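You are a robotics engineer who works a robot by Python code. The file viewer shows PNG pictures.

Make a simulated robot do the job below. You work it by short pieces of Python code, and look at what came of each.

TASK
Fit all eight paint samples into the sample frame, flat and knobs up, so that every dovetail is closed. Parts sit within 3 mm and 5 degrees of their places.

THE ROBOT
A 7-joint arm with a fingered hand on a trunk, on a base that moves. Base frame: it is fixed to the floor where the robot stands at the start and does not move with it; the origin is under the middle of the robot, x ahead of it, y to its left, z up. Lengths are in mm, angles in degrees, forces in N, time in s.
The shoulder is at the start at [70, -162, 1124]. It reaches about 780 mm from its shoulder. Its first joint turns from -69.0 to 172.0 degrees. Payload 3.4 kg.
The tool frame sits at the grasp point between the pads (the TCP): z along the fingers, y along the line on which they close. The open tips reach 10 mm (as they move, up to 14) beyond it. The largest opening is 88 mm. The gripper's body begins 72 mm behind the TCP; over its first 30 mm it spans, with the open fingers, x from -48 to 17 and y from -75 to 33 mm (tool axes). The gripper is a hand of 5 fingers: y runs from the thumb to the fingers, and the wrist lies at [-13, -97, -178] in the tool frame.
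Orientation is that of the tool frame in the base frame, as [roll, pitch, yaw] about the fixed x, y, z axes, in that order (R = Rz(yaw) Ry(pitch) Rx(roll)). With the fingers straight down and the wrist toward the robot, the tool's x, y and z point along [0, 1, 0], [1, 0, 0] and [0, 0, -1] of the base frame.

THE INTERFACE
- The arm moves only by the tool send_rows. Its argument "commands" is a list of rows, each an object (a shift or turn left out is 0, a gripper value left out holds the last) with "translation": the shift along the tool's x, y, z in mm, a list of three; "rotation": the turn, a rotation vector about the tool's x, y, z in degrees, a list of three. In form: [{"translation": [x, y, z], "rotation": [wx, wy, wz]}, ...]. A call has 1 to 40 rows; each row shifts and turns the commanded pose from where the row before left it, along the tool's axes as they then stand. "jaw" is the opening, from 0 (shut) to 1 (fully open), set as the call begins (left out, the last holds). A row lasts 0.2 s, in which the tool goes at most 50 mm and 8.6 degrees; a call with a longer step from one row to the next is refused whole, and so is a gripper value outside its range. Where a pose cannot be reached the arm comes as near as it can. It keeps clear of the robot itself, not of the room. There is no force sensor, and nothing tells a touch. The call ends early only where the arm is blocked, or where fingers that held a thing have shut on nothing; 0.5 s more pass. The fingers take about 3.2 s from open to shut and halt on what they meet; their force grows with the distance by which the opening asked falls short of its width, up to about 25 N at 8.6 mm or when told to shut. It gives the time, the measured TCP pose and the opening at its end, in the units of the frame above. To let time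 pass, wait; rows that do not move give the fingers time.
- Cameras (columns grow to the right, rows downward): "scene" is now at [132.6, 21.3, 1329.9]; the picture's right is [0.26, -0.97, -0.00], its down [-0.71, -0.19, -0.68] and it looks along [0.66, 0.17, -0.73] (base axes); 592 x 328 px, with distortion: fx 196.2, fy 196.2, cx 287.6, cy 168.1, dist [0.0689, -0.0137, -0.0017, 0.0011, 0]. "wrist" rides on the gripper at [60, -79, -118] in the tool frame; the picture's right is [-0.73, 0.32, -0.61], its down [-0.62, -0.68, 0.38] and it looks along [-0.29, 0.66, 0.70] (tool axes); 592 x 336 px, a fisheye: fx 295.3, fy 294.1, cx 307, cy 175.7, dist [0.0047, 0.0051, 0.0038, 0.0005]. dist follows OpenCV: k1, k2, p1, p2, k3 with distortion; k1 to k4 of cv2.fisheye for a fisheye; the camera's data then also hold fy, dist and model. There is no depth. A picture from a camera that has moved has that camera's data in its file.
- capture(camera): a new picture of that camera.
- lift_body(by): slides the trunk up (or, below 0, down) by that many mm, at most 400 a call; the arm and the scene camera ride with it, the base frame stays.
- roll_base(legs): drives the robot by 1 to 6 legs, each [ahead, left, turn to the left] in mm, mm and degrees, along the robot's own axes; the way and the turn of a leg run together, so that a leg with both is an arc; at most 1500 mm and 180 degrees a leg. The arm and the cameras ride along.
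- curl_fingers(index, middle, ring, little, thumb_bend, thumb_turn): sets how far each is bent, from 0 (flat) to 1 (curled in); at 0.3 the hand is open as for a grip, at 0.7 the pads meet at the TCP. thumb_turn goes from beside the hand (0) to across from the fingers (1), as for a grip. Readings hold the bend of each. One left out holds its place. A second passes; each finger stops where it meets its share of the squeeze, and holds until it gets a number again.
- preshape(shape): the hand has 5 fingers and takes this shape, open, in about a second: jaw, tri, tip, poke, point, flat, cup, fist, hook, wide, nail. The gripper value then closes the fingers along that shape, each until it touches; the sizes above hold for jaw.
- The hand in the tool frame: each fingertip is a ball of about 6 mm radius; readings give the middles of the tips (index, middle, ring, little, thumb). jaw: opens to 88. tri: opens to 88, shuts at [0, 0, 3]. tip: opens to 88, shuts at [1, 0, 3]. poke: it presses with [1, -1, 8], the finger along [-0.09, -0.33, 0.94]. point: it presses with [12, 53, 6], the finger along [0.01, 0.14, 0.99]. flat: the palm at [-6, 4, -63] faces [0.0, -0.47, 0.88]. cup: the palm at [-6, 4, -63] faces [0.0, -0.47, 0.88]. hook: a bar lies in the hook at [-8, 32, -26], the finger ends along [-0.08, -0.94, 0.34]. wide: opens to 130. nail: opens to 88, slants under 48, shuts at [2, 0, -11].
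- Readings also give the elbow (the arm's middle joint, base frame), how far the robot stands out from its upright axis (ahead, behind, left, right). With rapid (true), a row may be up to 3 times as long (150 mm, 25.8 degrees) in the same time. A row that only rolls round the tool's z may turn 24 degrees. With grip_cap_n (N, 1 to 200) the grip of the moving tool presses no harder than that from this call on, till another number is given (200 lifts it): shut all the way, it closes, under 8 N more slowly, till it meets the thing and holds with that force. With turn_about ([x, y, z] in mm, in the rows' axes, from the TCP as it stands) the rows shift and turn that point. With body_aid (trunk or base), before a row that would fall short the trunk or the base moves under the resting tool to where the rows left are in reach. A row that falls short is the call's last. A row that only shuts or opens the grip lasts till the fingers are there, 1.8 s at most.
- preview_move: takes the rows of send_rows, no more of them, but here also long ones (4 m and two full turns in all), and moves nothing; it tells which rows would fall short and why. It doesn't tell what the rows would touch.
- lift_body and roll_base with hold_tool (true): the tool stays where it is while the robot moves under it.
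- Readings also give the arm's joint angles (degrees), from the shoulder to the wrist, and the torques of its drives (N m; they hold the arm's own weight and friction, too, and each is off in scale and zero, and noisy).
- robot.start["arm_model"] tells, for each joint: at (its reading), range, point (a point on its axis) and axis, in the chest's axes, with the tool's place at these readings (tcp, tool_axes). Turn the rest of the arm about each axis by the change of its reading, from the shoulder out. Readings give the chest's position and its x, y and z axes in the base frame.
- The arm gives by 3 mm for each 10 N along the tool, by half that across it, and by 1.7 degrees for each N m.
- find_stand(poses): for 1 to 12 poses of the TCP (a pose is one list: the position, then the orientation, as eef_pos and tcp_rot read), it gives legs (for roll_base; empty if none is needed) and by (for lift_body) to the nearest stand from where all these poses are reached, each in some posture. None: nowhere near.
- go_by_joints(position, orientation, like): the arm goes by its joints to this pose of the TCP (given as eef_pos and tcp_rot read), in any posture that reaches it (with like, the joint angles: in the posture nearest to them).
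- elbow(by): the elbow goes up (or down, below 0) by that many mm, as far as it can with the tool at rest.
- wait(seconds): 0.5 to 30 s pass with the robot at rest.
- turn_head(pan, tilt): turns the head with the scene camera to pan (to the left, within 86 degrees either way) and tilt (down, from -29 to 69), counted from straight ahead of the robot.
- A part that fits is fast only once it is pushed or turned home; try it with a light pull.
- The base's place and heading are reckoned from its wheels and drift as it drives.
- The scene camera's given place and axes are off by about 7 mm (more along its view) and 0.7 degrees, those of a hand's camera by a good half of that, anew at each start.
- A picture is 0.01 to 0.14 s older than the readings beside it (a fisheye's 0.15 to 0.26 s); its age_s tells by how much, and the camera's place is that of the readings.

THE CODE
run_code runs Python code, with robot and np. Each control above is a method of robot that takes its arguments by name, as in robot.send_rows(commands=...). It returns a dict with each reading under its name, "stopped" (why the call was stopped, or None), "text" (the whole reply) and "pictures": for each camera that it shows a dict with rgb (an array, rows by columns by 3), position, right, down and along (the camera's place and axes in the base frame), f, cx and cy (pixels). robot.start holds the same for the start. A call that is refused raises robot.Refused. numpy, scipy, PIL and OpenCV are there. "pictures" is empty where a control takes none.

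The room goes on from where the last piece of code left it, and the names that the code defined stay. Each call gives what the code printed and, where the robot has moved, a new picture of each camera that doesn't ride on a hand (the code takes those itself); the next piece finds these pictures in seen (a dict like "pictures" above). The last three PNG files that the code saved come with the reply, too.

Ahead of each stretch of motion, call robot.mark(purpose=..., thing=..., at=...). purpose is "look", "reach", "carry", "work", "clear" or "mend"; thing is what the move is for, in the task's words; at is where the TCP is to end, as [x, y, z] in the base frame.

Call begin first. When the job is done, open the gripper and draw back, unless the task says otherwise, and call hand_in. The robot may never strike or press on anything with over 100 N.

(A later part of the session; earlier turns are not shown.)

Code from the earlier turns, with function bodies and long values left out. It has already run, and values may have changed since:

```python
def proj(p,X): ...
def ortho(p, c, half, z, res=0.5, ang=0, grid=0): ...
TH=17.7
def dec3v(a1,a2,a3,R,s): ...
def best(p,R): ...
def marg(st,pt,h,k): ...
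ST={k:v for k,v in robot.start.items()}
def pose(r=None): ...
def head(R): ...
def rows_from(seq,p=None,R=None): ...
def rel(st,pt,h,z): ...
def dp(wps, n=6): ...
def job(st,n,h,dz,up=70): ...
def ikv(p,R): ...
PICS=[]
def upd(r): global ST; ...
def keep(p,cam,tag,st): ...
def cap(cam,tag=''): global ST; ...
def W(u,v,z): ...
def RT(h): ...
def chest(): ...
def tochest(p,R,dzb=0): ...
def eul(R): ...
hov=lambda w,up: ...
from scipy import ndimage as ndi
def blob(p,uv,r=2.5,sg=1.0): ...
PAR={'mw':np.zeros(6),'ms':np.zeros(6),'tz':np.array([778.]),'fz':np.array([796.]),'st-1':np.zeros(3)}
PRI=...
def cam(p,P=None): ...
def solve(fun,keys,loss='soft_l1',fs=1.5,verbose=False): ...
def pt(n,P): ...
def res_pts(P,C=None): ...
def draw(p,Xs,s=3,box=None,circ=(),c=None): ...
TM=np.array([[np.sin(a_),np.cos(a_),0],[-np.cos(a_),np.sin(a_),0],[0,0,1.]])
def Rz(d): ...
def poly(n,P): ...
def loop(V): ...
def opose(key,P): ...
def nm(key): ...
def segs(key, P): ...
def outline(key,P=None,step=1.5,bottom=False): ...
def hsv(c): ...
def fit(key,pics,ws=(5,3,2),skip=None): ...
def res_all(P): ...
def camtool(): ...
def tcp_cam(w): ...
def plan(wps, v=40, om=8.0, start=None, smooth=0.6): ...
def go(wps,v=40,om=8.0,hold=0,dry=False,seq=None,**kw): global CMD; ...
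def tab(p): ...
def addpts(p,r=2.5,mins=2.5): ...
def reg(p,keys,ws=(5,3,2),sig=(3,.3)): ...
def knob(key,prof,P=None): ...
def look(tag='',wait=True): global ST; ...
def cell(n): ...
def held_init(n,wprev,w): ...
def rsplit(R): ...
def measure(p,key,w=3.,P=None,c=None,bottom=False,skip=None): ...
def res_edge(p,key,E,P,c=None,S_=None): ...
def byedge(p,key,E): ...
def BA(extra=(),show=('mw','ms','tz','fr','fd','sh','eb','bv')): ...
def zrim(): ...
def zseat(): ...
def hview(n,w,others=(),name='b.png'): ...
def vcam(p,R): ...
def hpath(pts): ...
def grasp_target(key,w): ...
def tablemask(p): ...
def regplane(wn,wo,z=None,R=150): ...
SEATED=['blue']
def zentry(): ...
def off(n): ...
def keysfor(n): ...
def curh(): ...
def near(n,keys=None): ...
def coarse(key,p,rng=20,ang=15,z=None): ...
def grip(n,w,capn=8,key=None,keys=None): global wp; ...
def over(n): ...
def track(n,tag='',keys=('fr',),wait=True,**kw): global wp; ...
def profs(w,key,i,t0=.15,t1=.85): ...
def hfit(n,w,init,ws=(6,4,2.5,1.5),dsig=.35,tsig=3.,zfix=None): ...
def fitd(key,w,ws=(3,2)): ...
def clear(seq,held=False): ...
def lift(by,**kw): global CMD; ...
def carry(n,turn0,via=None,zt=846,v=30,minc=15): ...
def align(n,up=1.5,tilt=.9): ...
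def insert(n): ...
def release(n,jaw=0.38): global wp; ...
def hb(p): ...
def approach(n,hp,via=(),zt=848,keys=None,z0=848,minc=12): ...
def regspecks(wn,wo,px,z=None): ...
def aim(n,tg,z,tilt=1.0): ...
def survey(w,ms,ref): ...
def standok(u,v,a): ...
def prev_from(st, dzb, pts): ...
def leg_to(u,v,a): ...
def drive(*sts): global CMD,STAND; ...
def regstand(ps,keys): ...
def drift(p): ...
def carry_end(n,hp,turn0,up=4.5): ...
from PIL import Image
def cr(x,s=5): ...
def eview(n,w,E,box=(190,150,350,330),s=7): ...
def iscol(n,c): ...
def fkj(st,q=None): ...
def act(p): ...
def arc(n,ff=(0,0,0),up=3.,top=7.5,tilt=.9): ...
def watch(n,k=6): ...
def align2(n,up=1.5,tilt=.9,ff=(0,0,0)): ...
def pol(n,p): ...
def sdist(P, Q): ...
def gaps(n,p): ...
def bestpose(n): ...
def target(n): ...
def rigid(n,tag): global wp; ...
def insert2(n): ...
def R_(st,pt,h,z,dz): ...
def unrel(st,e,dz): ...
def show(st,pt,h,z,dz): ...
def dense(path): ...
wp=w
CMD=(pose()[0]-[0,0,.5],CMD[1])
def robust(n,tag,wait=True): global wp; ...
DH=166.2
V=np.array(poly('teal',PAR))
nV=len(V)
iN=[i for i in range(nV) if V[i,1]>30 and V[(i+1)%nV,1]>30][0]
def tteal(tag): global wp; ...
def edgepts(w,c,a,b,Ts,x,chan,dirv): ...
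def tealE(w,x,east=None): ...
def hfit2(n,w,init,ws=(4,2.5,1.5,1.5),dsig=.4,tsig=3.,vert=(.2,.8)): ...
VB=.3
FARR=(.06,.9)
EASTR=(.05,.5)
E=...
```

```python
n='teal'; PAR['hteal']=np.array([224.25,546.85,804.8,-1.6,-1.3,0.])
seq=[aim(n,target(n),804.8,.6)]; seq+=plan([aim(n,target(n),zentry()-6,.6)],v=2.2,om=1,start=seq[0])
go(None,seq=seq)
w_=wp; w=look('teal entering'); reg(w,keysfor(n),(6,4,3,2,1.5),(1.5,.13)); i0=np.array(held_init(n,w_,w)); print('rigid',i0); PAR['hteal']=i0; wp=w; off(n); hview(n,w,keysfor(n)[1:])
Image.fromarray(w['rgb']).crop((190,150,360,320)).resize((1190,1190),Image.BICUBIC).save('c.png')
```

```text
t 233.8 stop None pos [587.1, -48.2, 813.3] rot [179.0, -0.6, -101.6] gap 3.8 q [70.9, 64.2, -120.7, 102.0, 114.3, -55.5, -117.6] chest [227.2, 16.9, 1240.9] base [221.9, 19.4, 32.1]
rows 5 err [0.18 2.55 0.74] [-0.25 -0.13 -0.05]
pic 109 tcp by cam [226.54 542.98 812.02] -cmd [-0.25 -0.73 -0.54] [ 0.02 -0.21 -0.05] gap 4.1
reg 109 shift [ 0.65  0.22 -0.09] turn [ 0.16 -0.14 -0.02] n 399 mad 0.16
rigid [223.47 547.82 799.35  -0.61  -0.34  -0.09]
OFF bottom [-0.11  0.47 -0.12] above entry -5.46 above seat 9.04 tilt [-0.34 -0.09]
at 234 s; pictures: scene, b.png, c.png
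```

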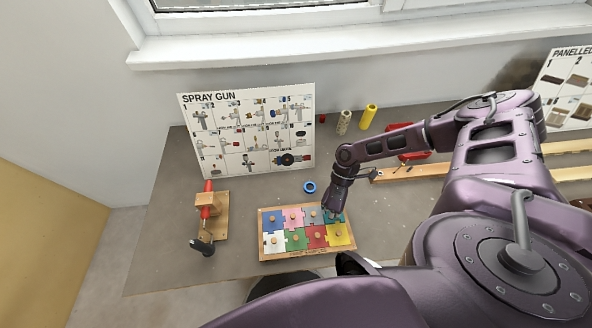

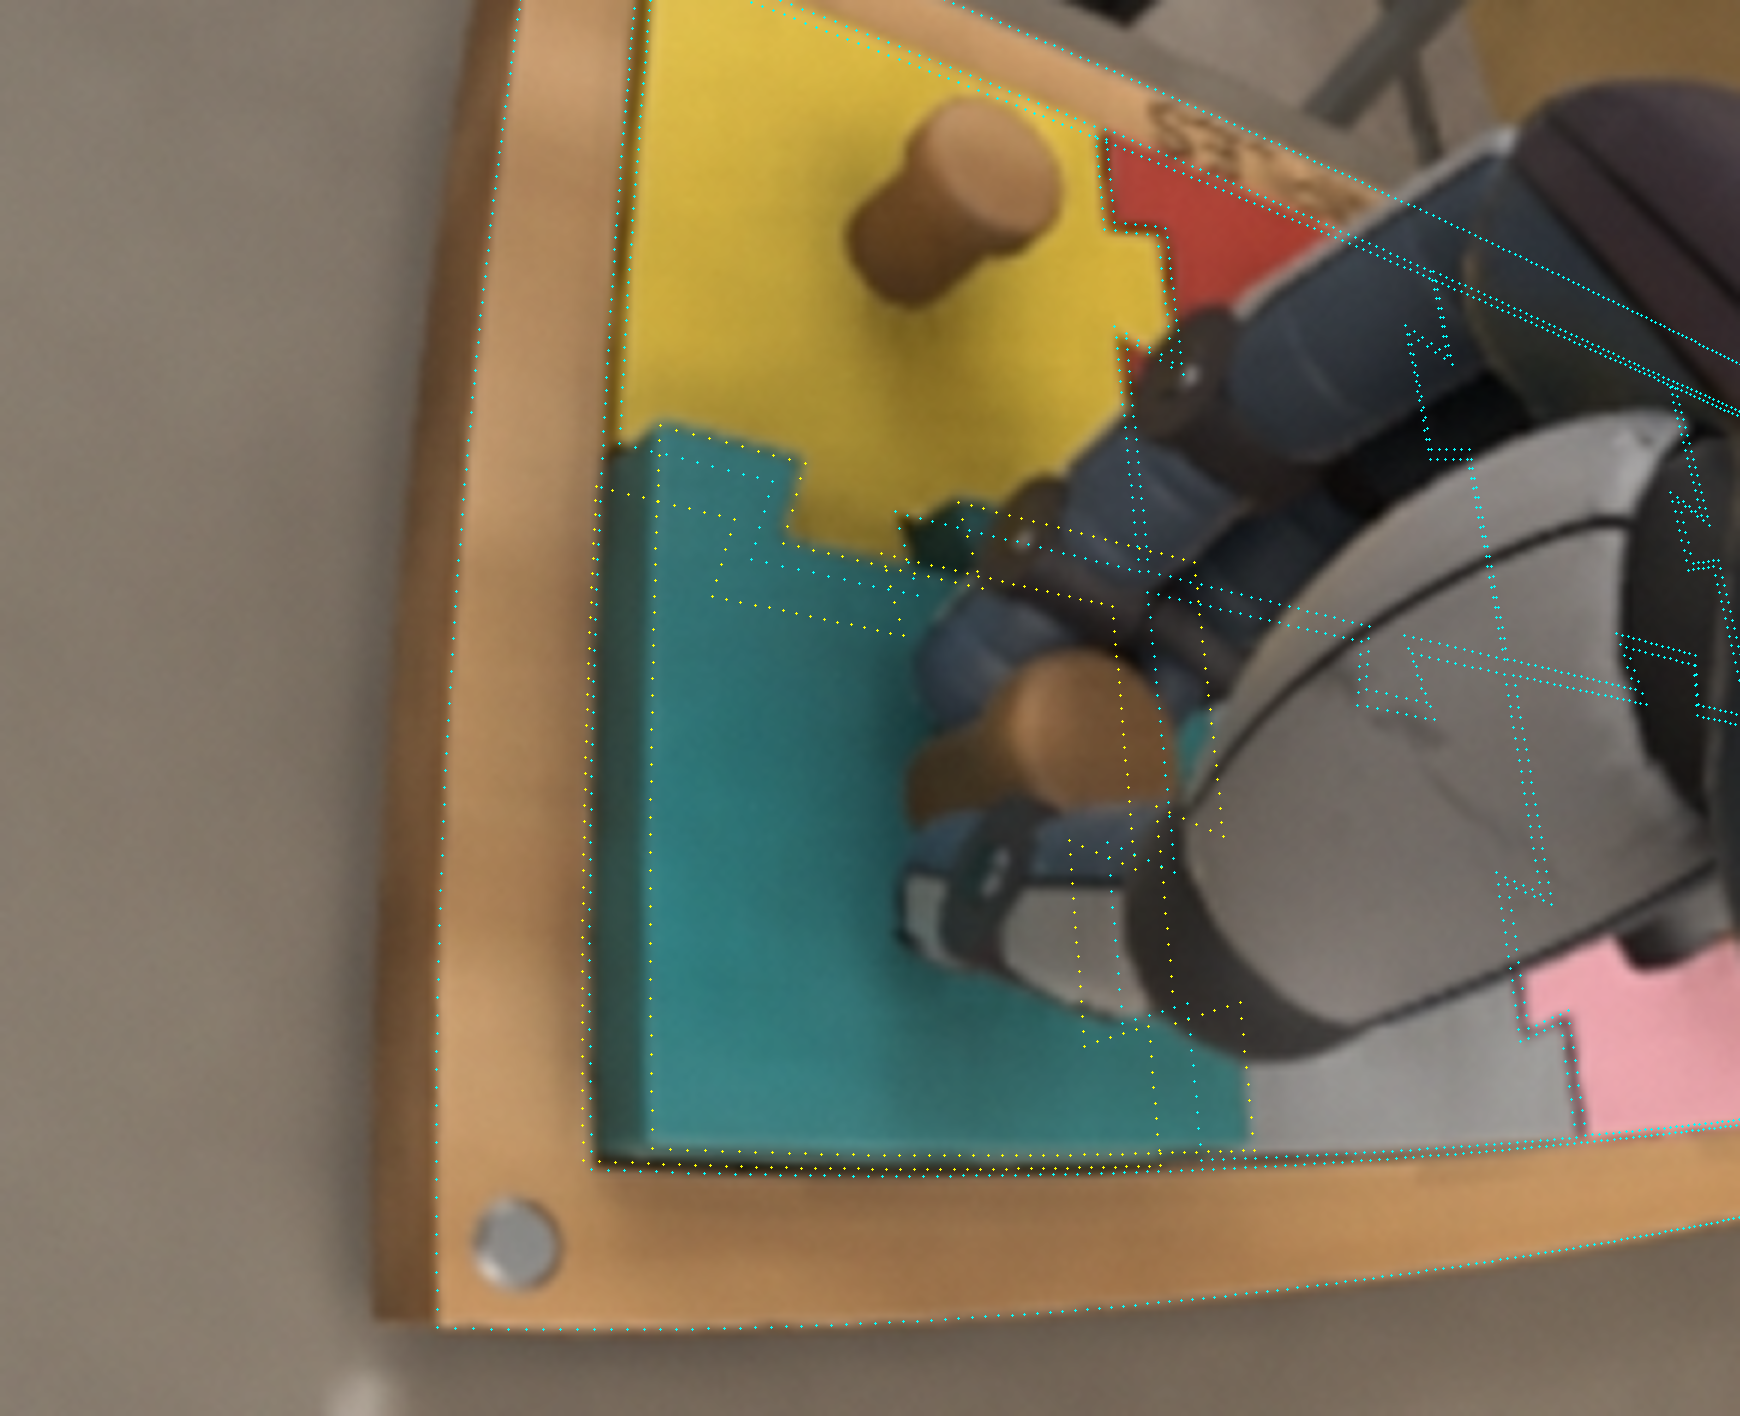

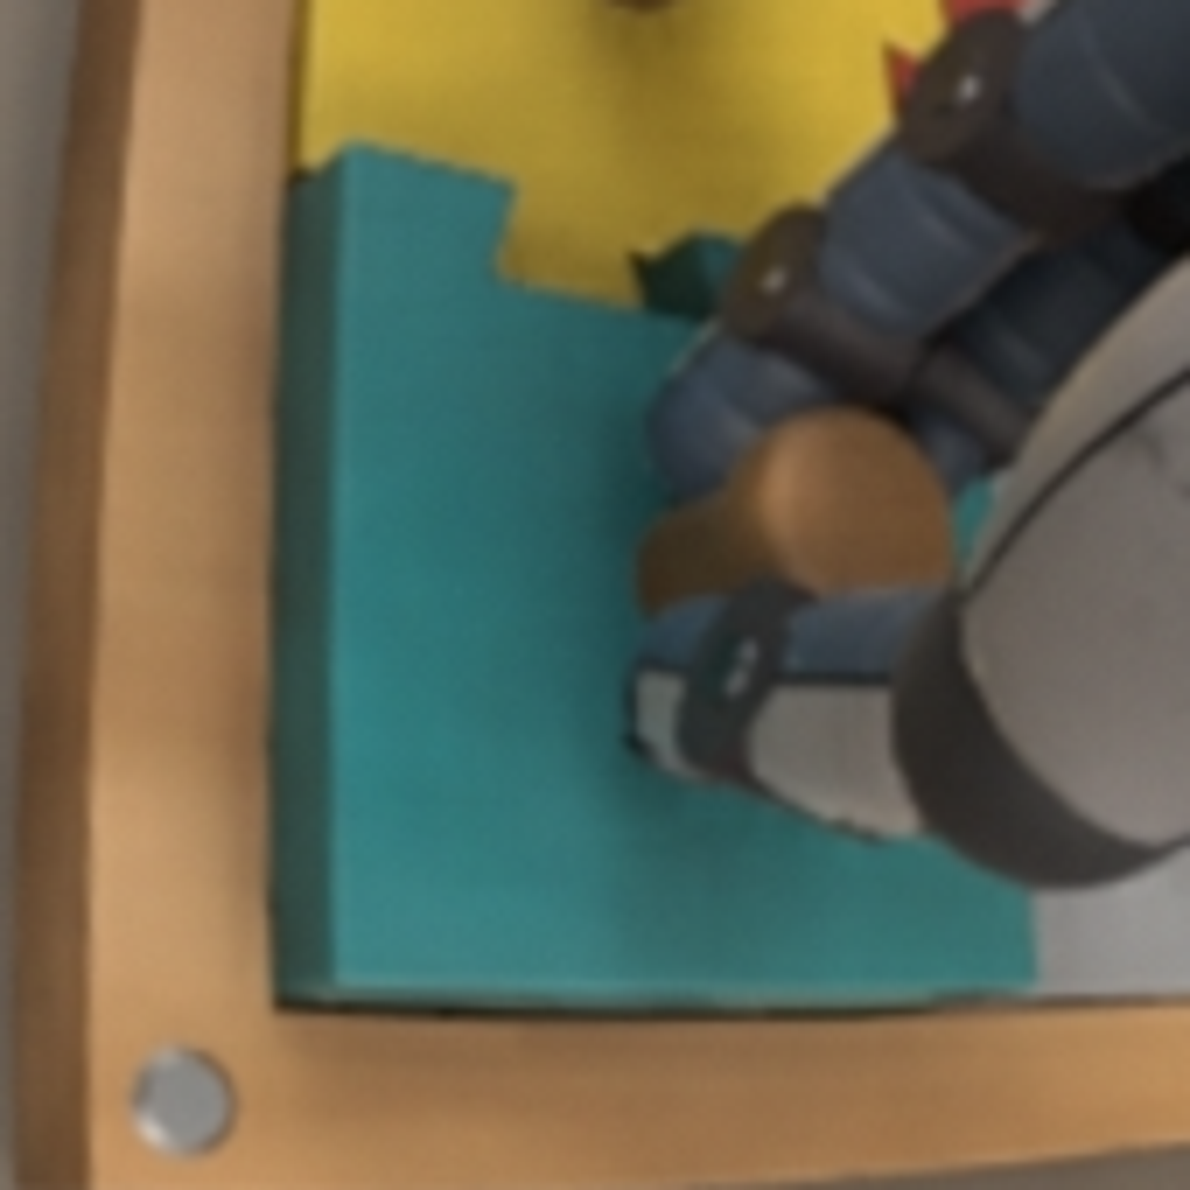

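```python
go([(CMD[0]+TM@np.array([-.15,-.1,zseat()-.6-799.35]),CMD[1])],v=3,om=1)
w_=wp; w=look('teal down'); reg(w,keysfor(n),(6,4,3,2,1.5),(1.5,.13)); i0=np.array(held_init(n,w_,w)); print('rigid',i0); PAR['hteal']=i0; wp=w; off(n); hview(n,w,keysfor(n)[1:])
```

```text
t 235.7 stop None pos [586.7, -49.9, 803.3] rot [179.0, -0.6, -101.6] gap 4.0 q [69.4, 63.3, -120.4, 100.5, 114.5, -54.7, -118.5] chest [227.6, 17.4, 1242.5] base [221.9, 19.4, 32.1]
rows 5 err [-0.08  0.73  0.37] [-0.25 -0.13 -0.05]
pic 110 tcp by cam [225.05 541.52 804.65] -cmd [-1.59 -2.09  1.73] [-0.03 -0.34 -0.03] gap 5.2
reg 110 shift [ 2.2   1.32 -1.96] turn [ 0.12 -0.03  0.  ] n 416 mad 0.15
rigid [223.31 547.3  790.33  -0.56  -0.44  -0.11]
OFF bottom [-0.26 -0.08 -0.08] above entry -14.48 above seat 0.02 tilt [-0.44 -0.11]
at 236 s; pictures: scene, b.png
```

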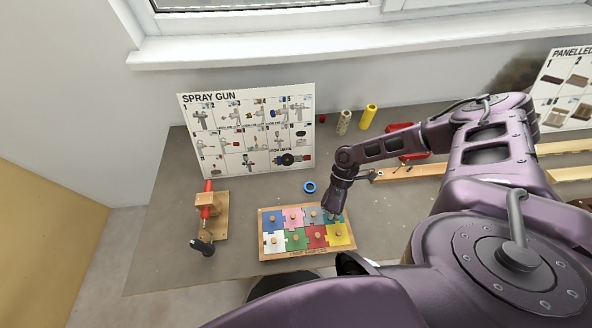

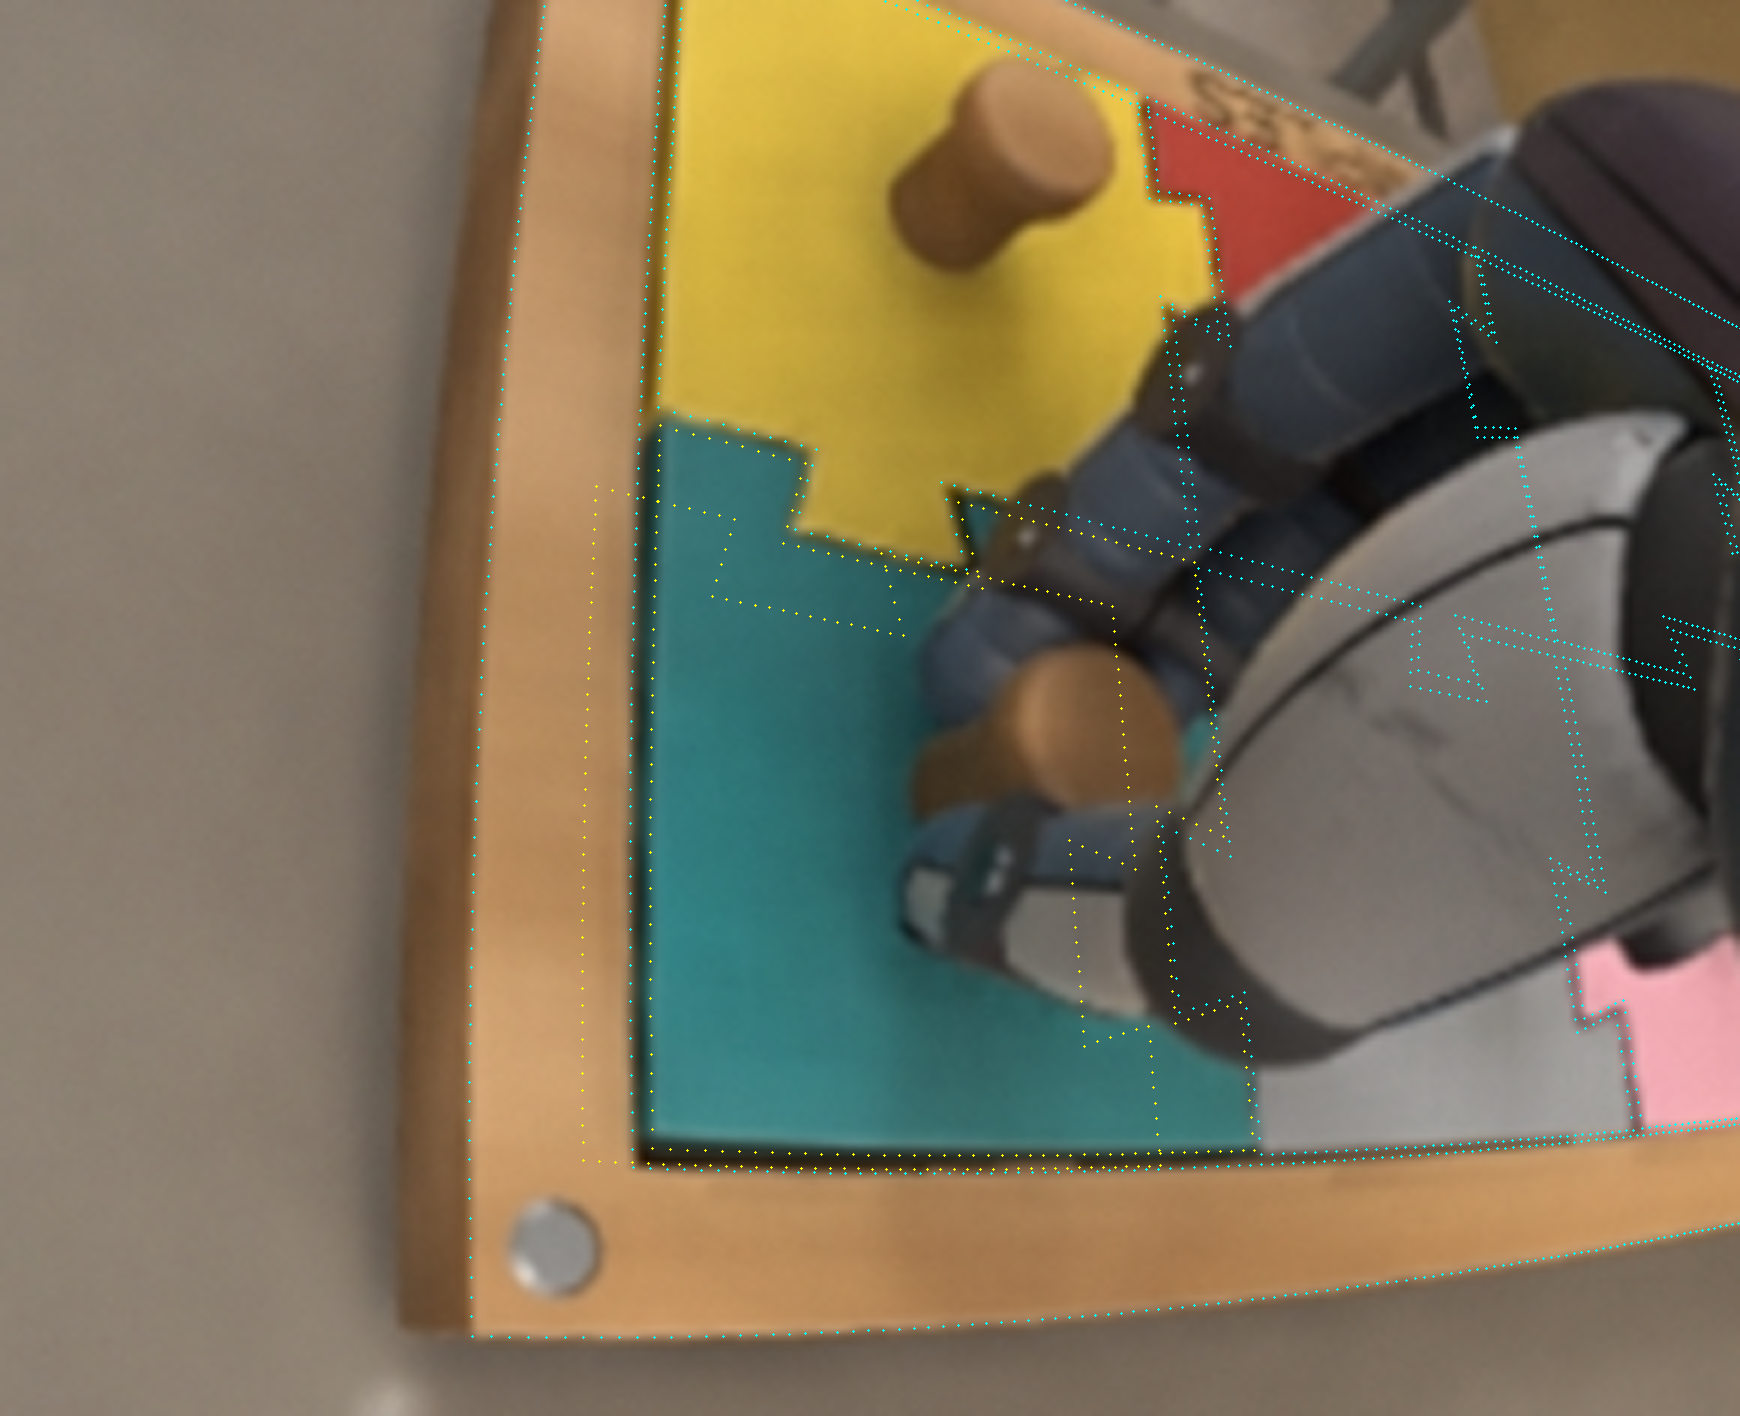

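```python
w=release('teal'); print(PAR['steal']-cell('teal'))
t0=tab(CMD[0]); h0=curh(); end=(t0[0]-15,t0[1]+5,965,h0-25)
seq=plan([(W(*t0[:2],832),CMD[1])],v=14); seq+=plan(hpath([end]),v=32,om=8,start=seq[-1])
cl_=clear(seq); r=robot.preview_move(commands=rows_from(seq,*CMD)); print(len(seq),cl_,r['text'].split('\n')[0])
if r['text'].startswith('every') and ST['finger_gap']>28:
    robot.mark(purpose='clear',thing='teal paint sample',at=[float(x) for x in W(*end[:3])])
    go(None,seq=seq,jaw=.5)
    w=look('final'); s=cap('scene','final')
    Image.fromarray(w['rgb']).resize((1776,1008),Image.BICUBIC).save('a.png')
```

```text
t 238.6 stop None pos [586.5, -50.1, 802.9] rot [179.1, -0.6, -101.6] gap 31.3 q [69.4, 63.2, -120.5, 100.5, 114.5, -54.7, -118.5] chest [227.5, 17.2, 1242.4] base [221.9, 19.4, 32.1]
pic 111 tcp by cam [224.92 541.31 804.35] -cmd [-1.72 -2.3   1.42] [-0.01 -0.4  -0.07] gap 33.9
reg 111 shift [-0.42  1.98 -2.1 ] turn [-0.2  -0.3  -0.02] n 277 mad 0.20
steal [220.74 547.54  -1.25] off cell [-2.26 -0.   -0.77] sd [0.04 0.04 0.1 ] dl [0.32] n 94
hteal [221.32 548.13 791.1   -0.58  -2.08  -0.42] dl [0.13] n 100 mad 0.09 dist 165.77 -> 164.68
seat 790.3179293818554
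[-2.26 -0.   -0.77]
10 {'sleeve': 66} every row is in reach
t 241.6 stop None pos [586.1, -31.6, 965.1] rot [179.9, 0.2, -126.3] gap 44.2 q [88.9, 84.9, -111.2, 125.8, 115.1, -62.7, -83.8] chest [228.0, 16.9, 1242.2] base [221.9, 19.4, 32.1]
rows 10 err [-0.89  3.22  0.1 ] [ 0.22 -0.04  0.26]
pic 112 tcp by cam [210.56 547.51 965.41] -cmd [-1.08 -1.1   0.41] [0.15 0.12 0.21] gap 44.2
at 242 s; pictures: scene, b.png, a.png
```

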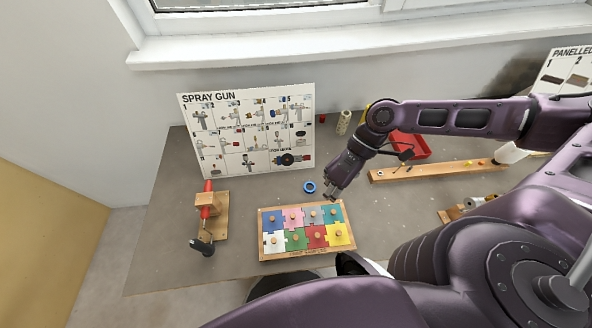

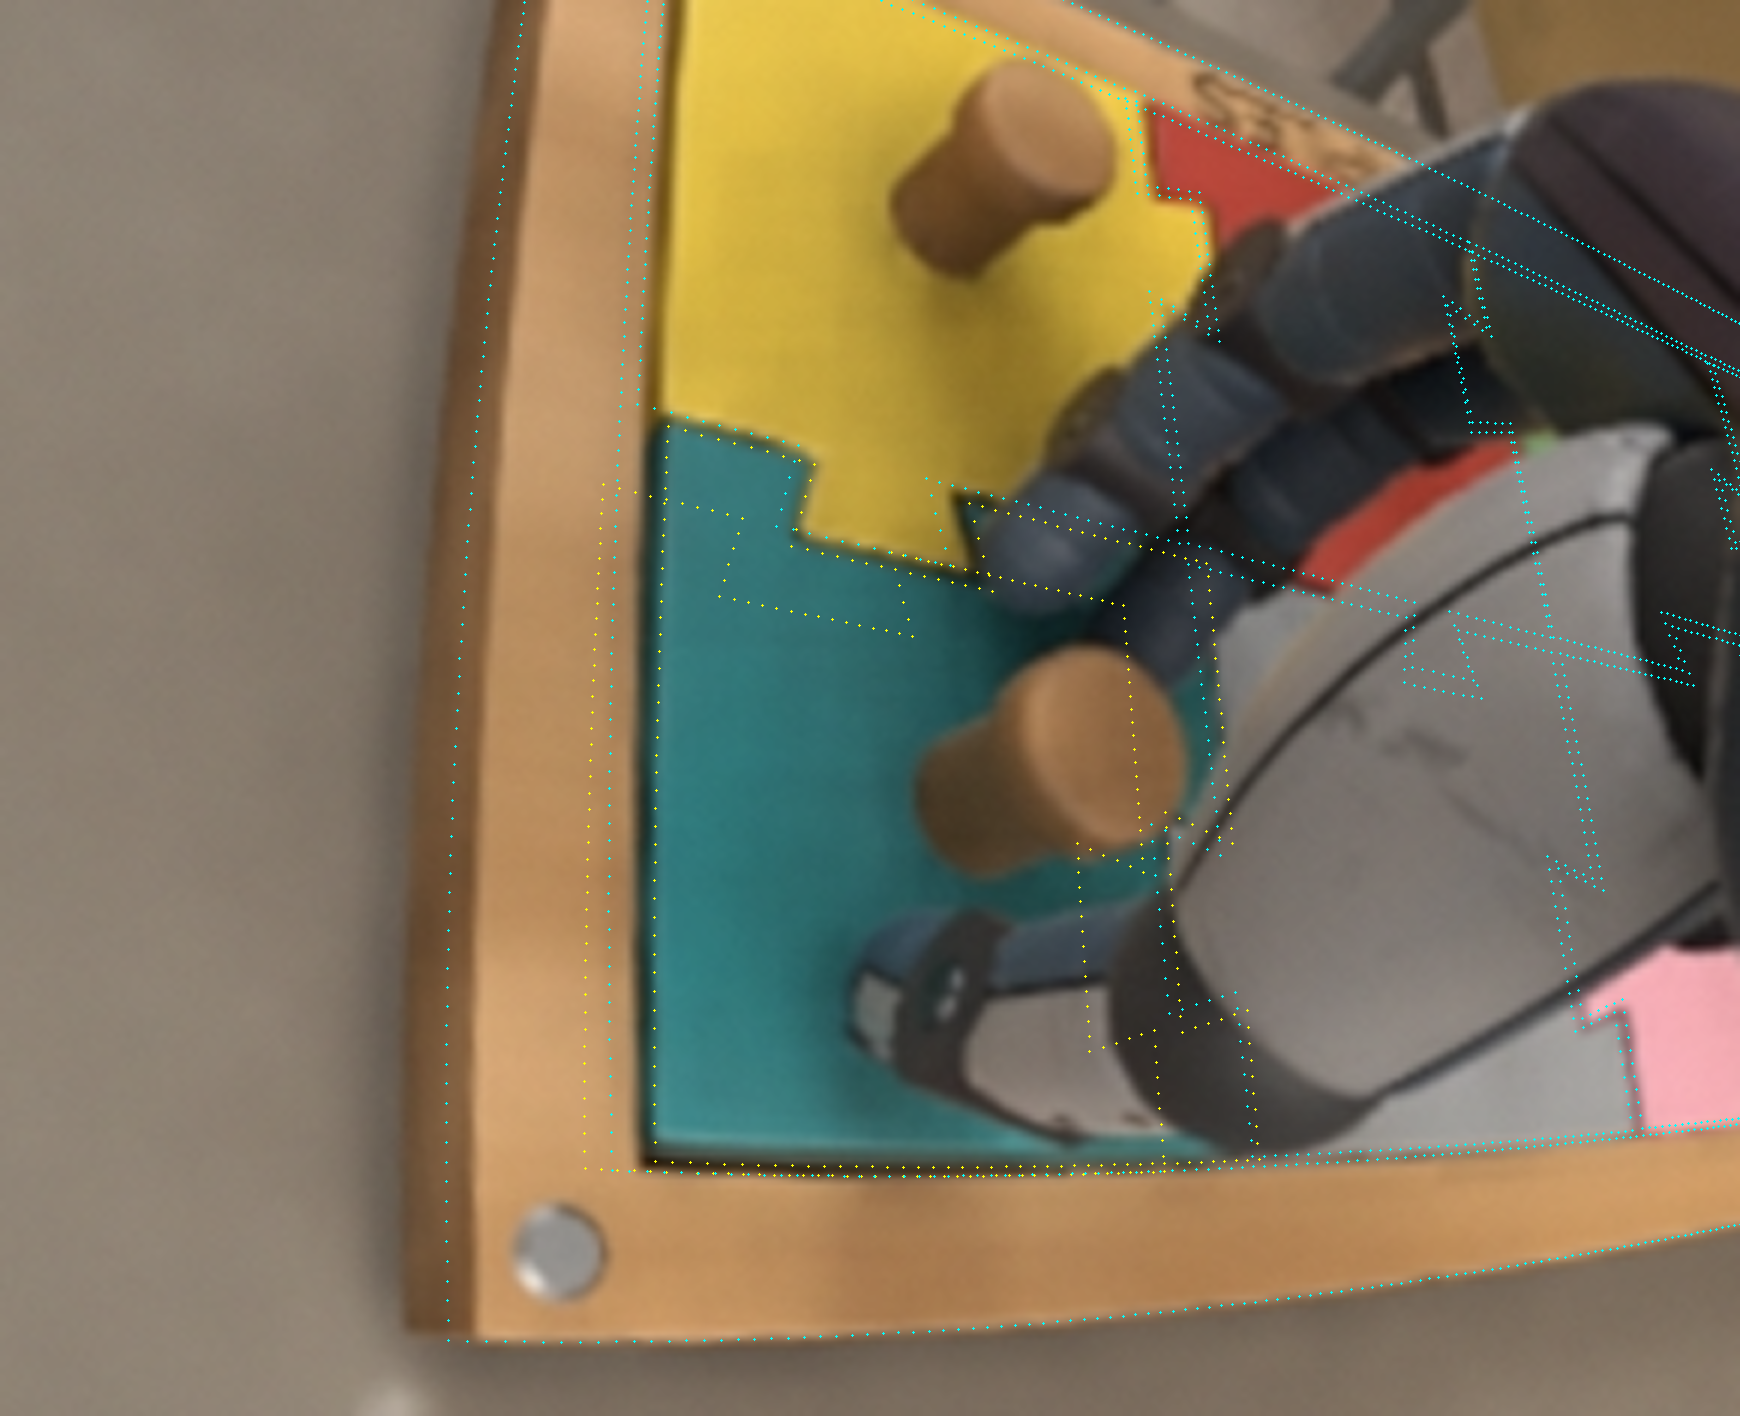

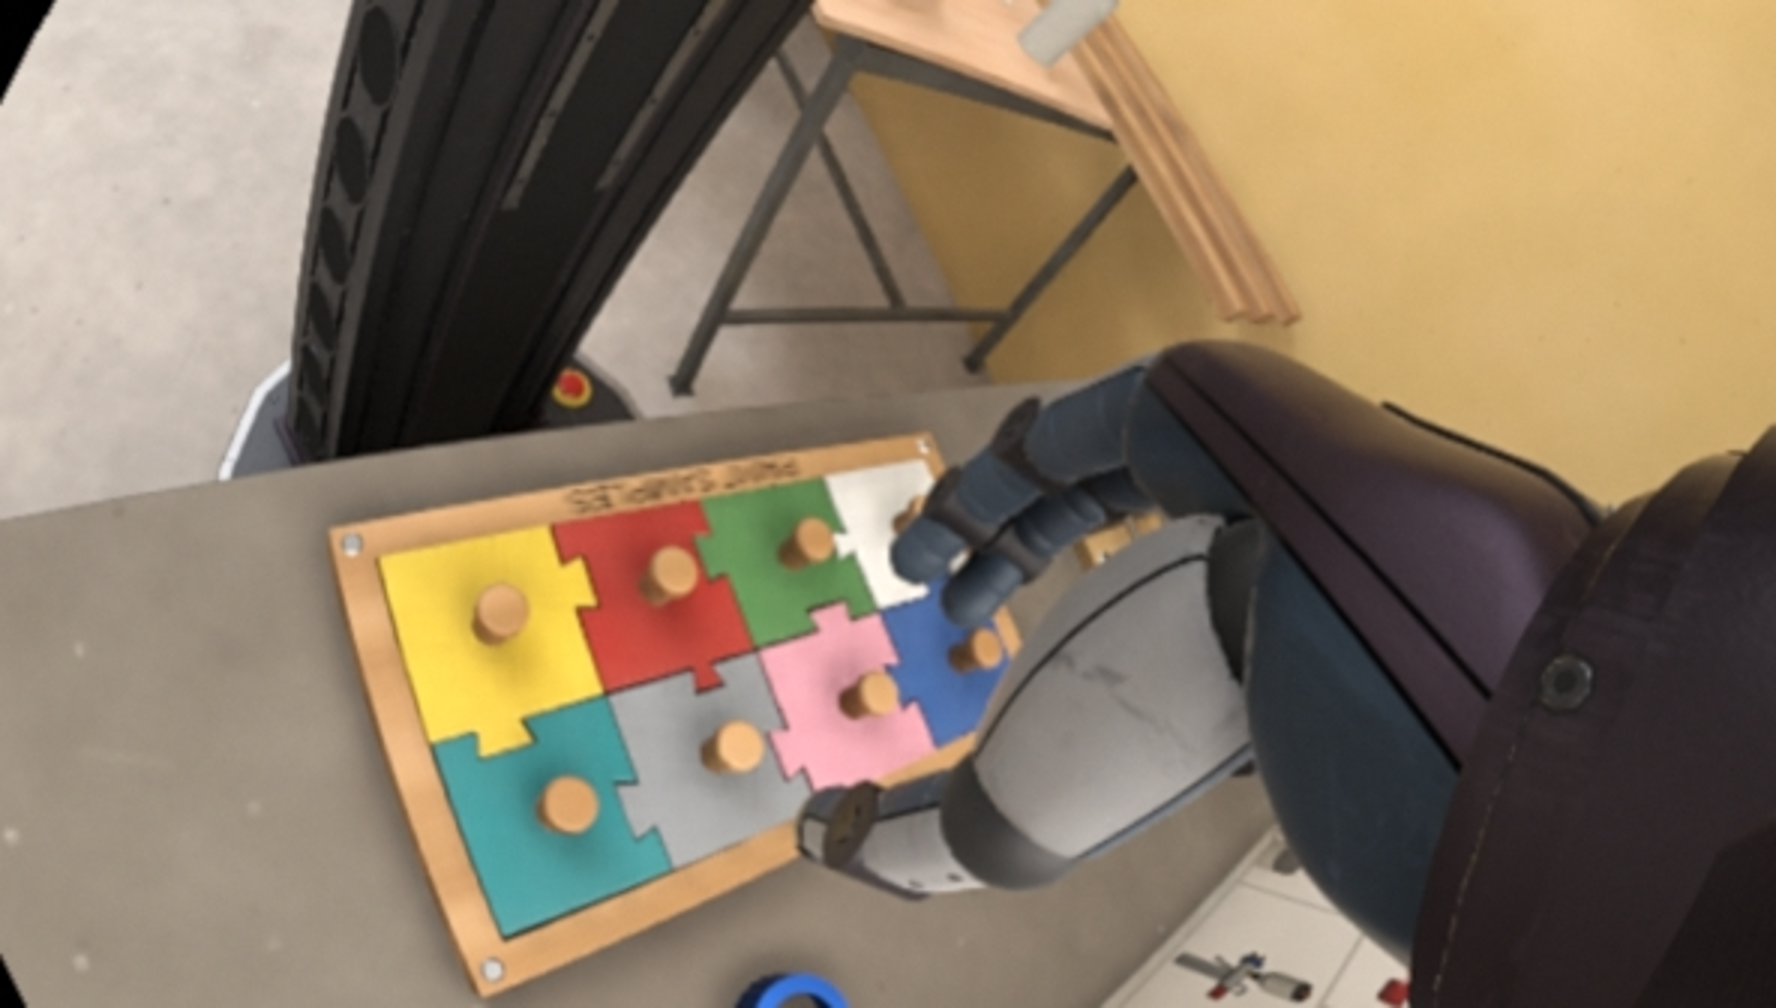

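```python
PAR['steal']=cell('teal')+[.4,-.4,0]
reg(w,['fr']+['s'+m for m in SEATED if m!='teal'],(7,5,3,2,1.5),(2,.15))
for m in SEATED: fitd('s'+m,w,(3,2,1.5))
o1=ortho(cam(w),W(124,515,790.3),165,790.3,.4,TH); o2=ortho(cam(s),W(124,515,790.3),165,790.3,.4,TH)
Image.fromarray(np.hstack([o1[150:680],o2[150:680]]).astype(np.uint8)).save('a.png')
p0=[p for p in PICS[:4] if p['cam']=='scene']
Image.fromarray(np.vstack([np.array(Image.fromarray(p['rgb']).resize((1480,820),Image.BICUBIC)) for p in(p0[0],s)])).save('b.png')
```

```text
reg 112 shift [-0.52 -1.31 -0.46] turn [ 0.27 -0.09  0.05] n 564 mad 0.20
sblue [ 26.35 548.43  -0.12] off cell [ 1.09 -0.79  0.37] sd [0.3  0.16 0.37] dl [0.17] n 32
swhite [ 24.85 482.98  -0.15] off cell [ 0.16 -0.32  0.34] sd [0.15 0.14 0.25] dl [0.04] n 38
sred [156.46 481.81  -1.33] off cell [-0.07 -0.38 -0.85] sd [0.13 0.07 0.18] dl [0.01] n 65
syellow [222.64 480.99  -0.69] off cell [ 0.2  -0.64 -0.2 ] sd [0.09 0.06 0.13] dl [0.01] n 61
sgrey [157.8  548.27  -1.45] off cell [ 0.72  0.17 -0.96] sd [0.12 0.06 0.16] dl [-0.08] n 74
sgreen [ 89.78 482.57  -0.16] off cell [-0.83 -0.18  0.33] sd [0.15 0.09 0.22] dl [0.08] n 46
spink [ 91.19 549.27  -0.65] off cell [ 0.02  0.61 -0.16] sd [0.12 0.08 0.19] dl [-0.04] n 56
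steal [222.04 546.54  -1.02] off cell [-0.96 -1.   -0.54] sd [0.05 0.07 0.12] dl [0.06] n 77
at 242 s; pictures: a.png, b.png
```

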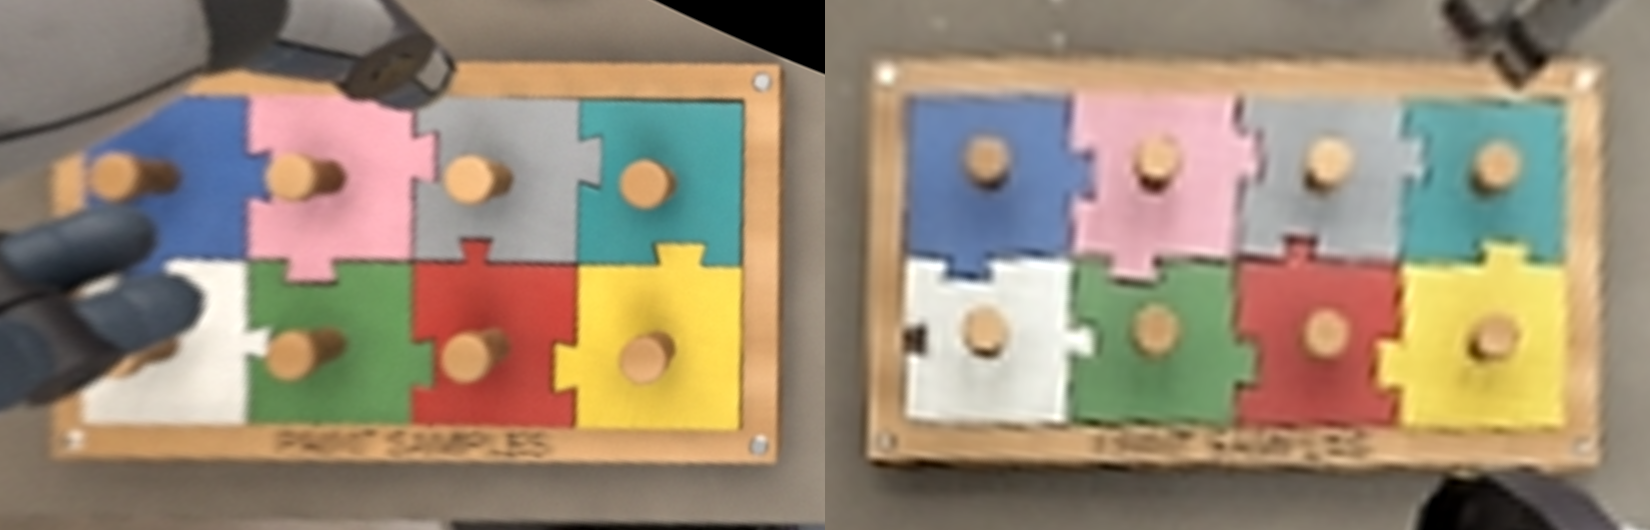

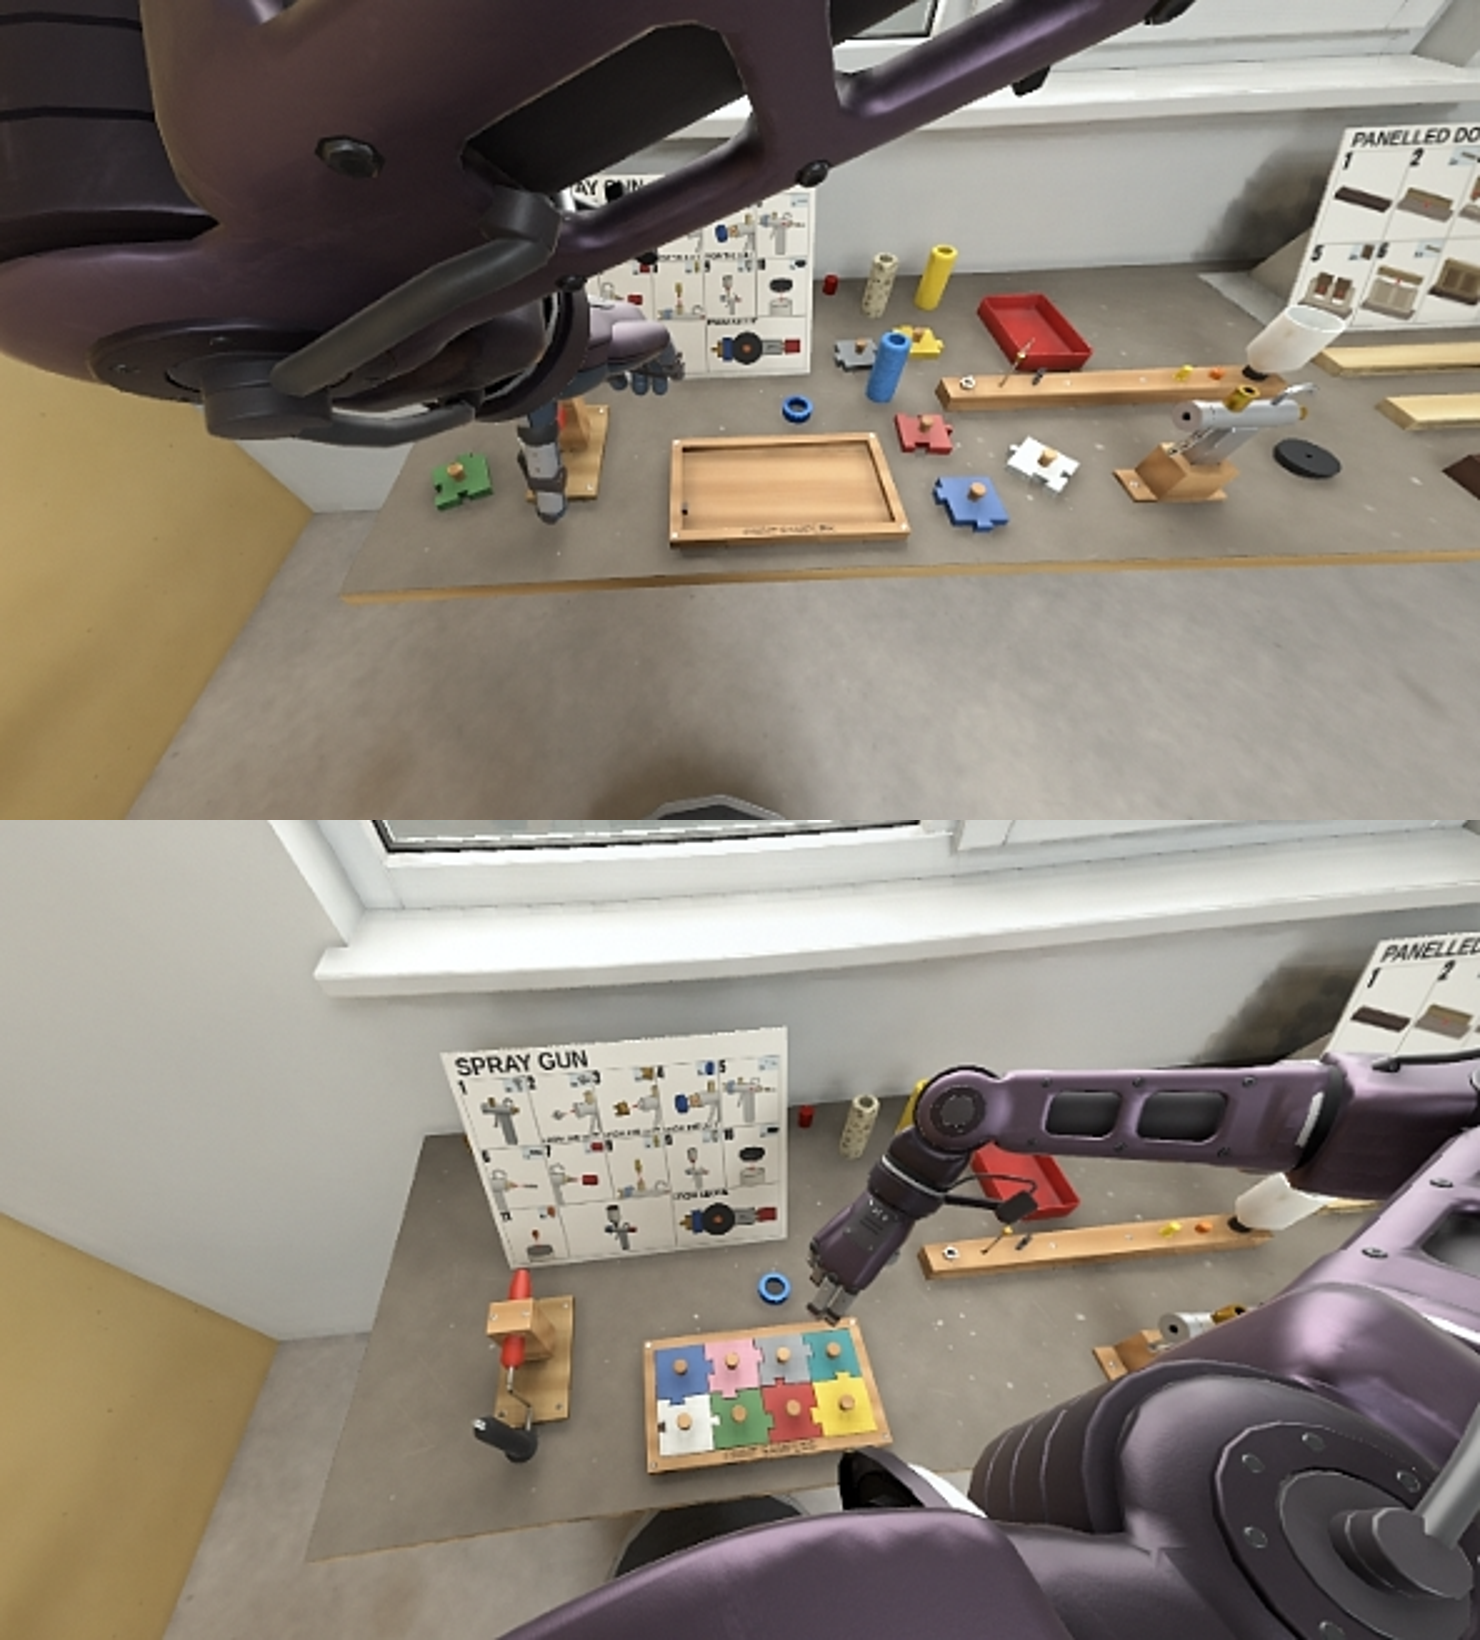

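```python
X=np.array([W(305+17*np.cos(a),690+17*np.sin(a),z) for a in np.arange(0,6.28,.3) for z in(768,877)])
s2=cap('scene','final2')
Image.fromarray(np.hstack([draw(p,[(X,(255,255,0))],7,(290,110,410,220)) for p in(PICS[98],s2)])).save('a.png')
print(clear([CMD]),tab(pose()[0]),ST['finger_gap'])
```

```text
{} [208.27 548.65 964.8 ] 44.2
at 242 s; pictures: a.png
```

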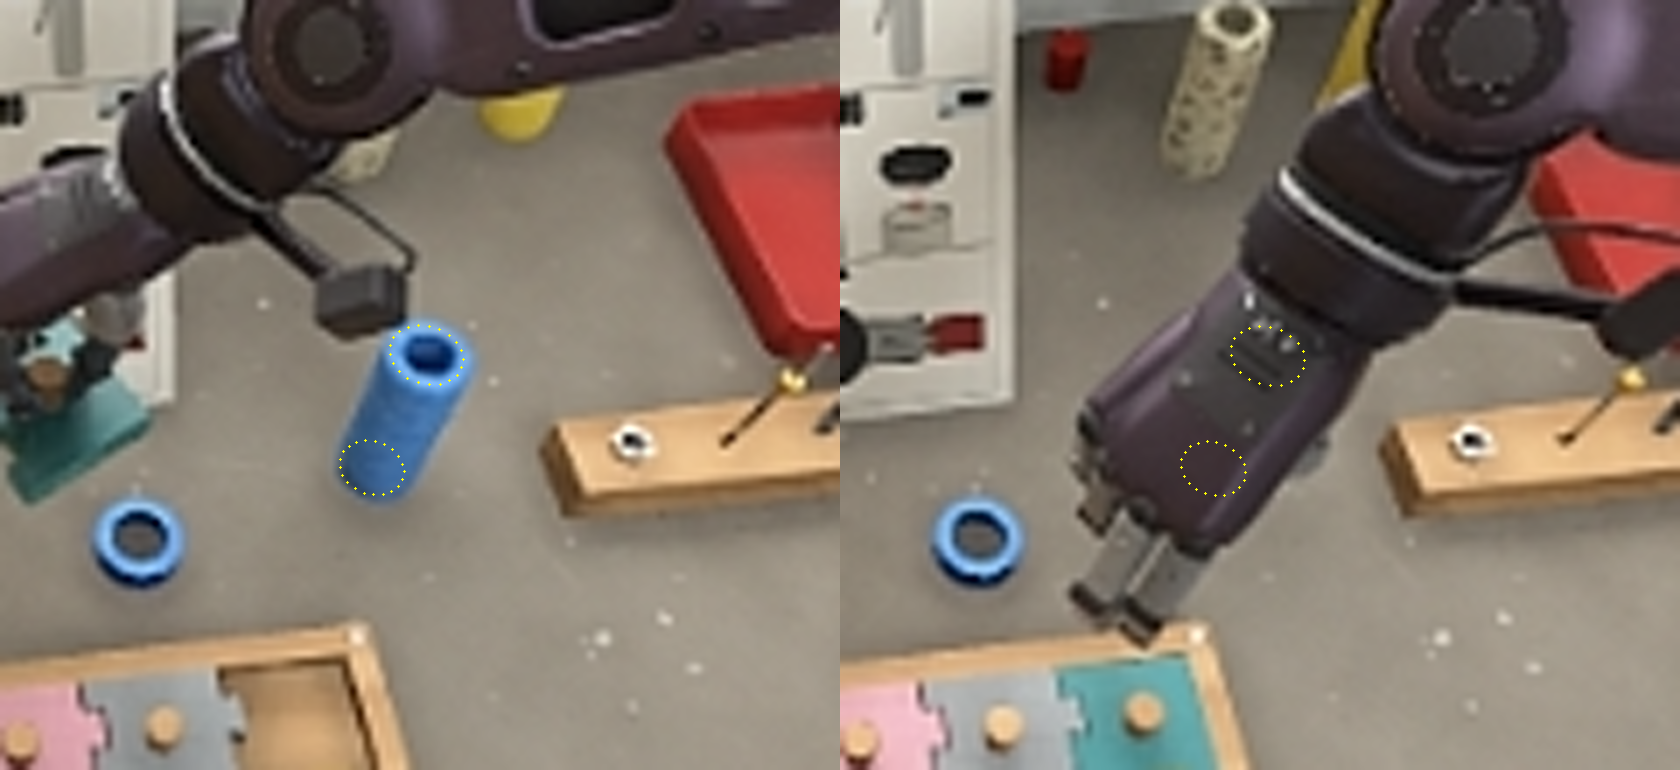

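Request:
hand_in()

```text
Handed in.
```

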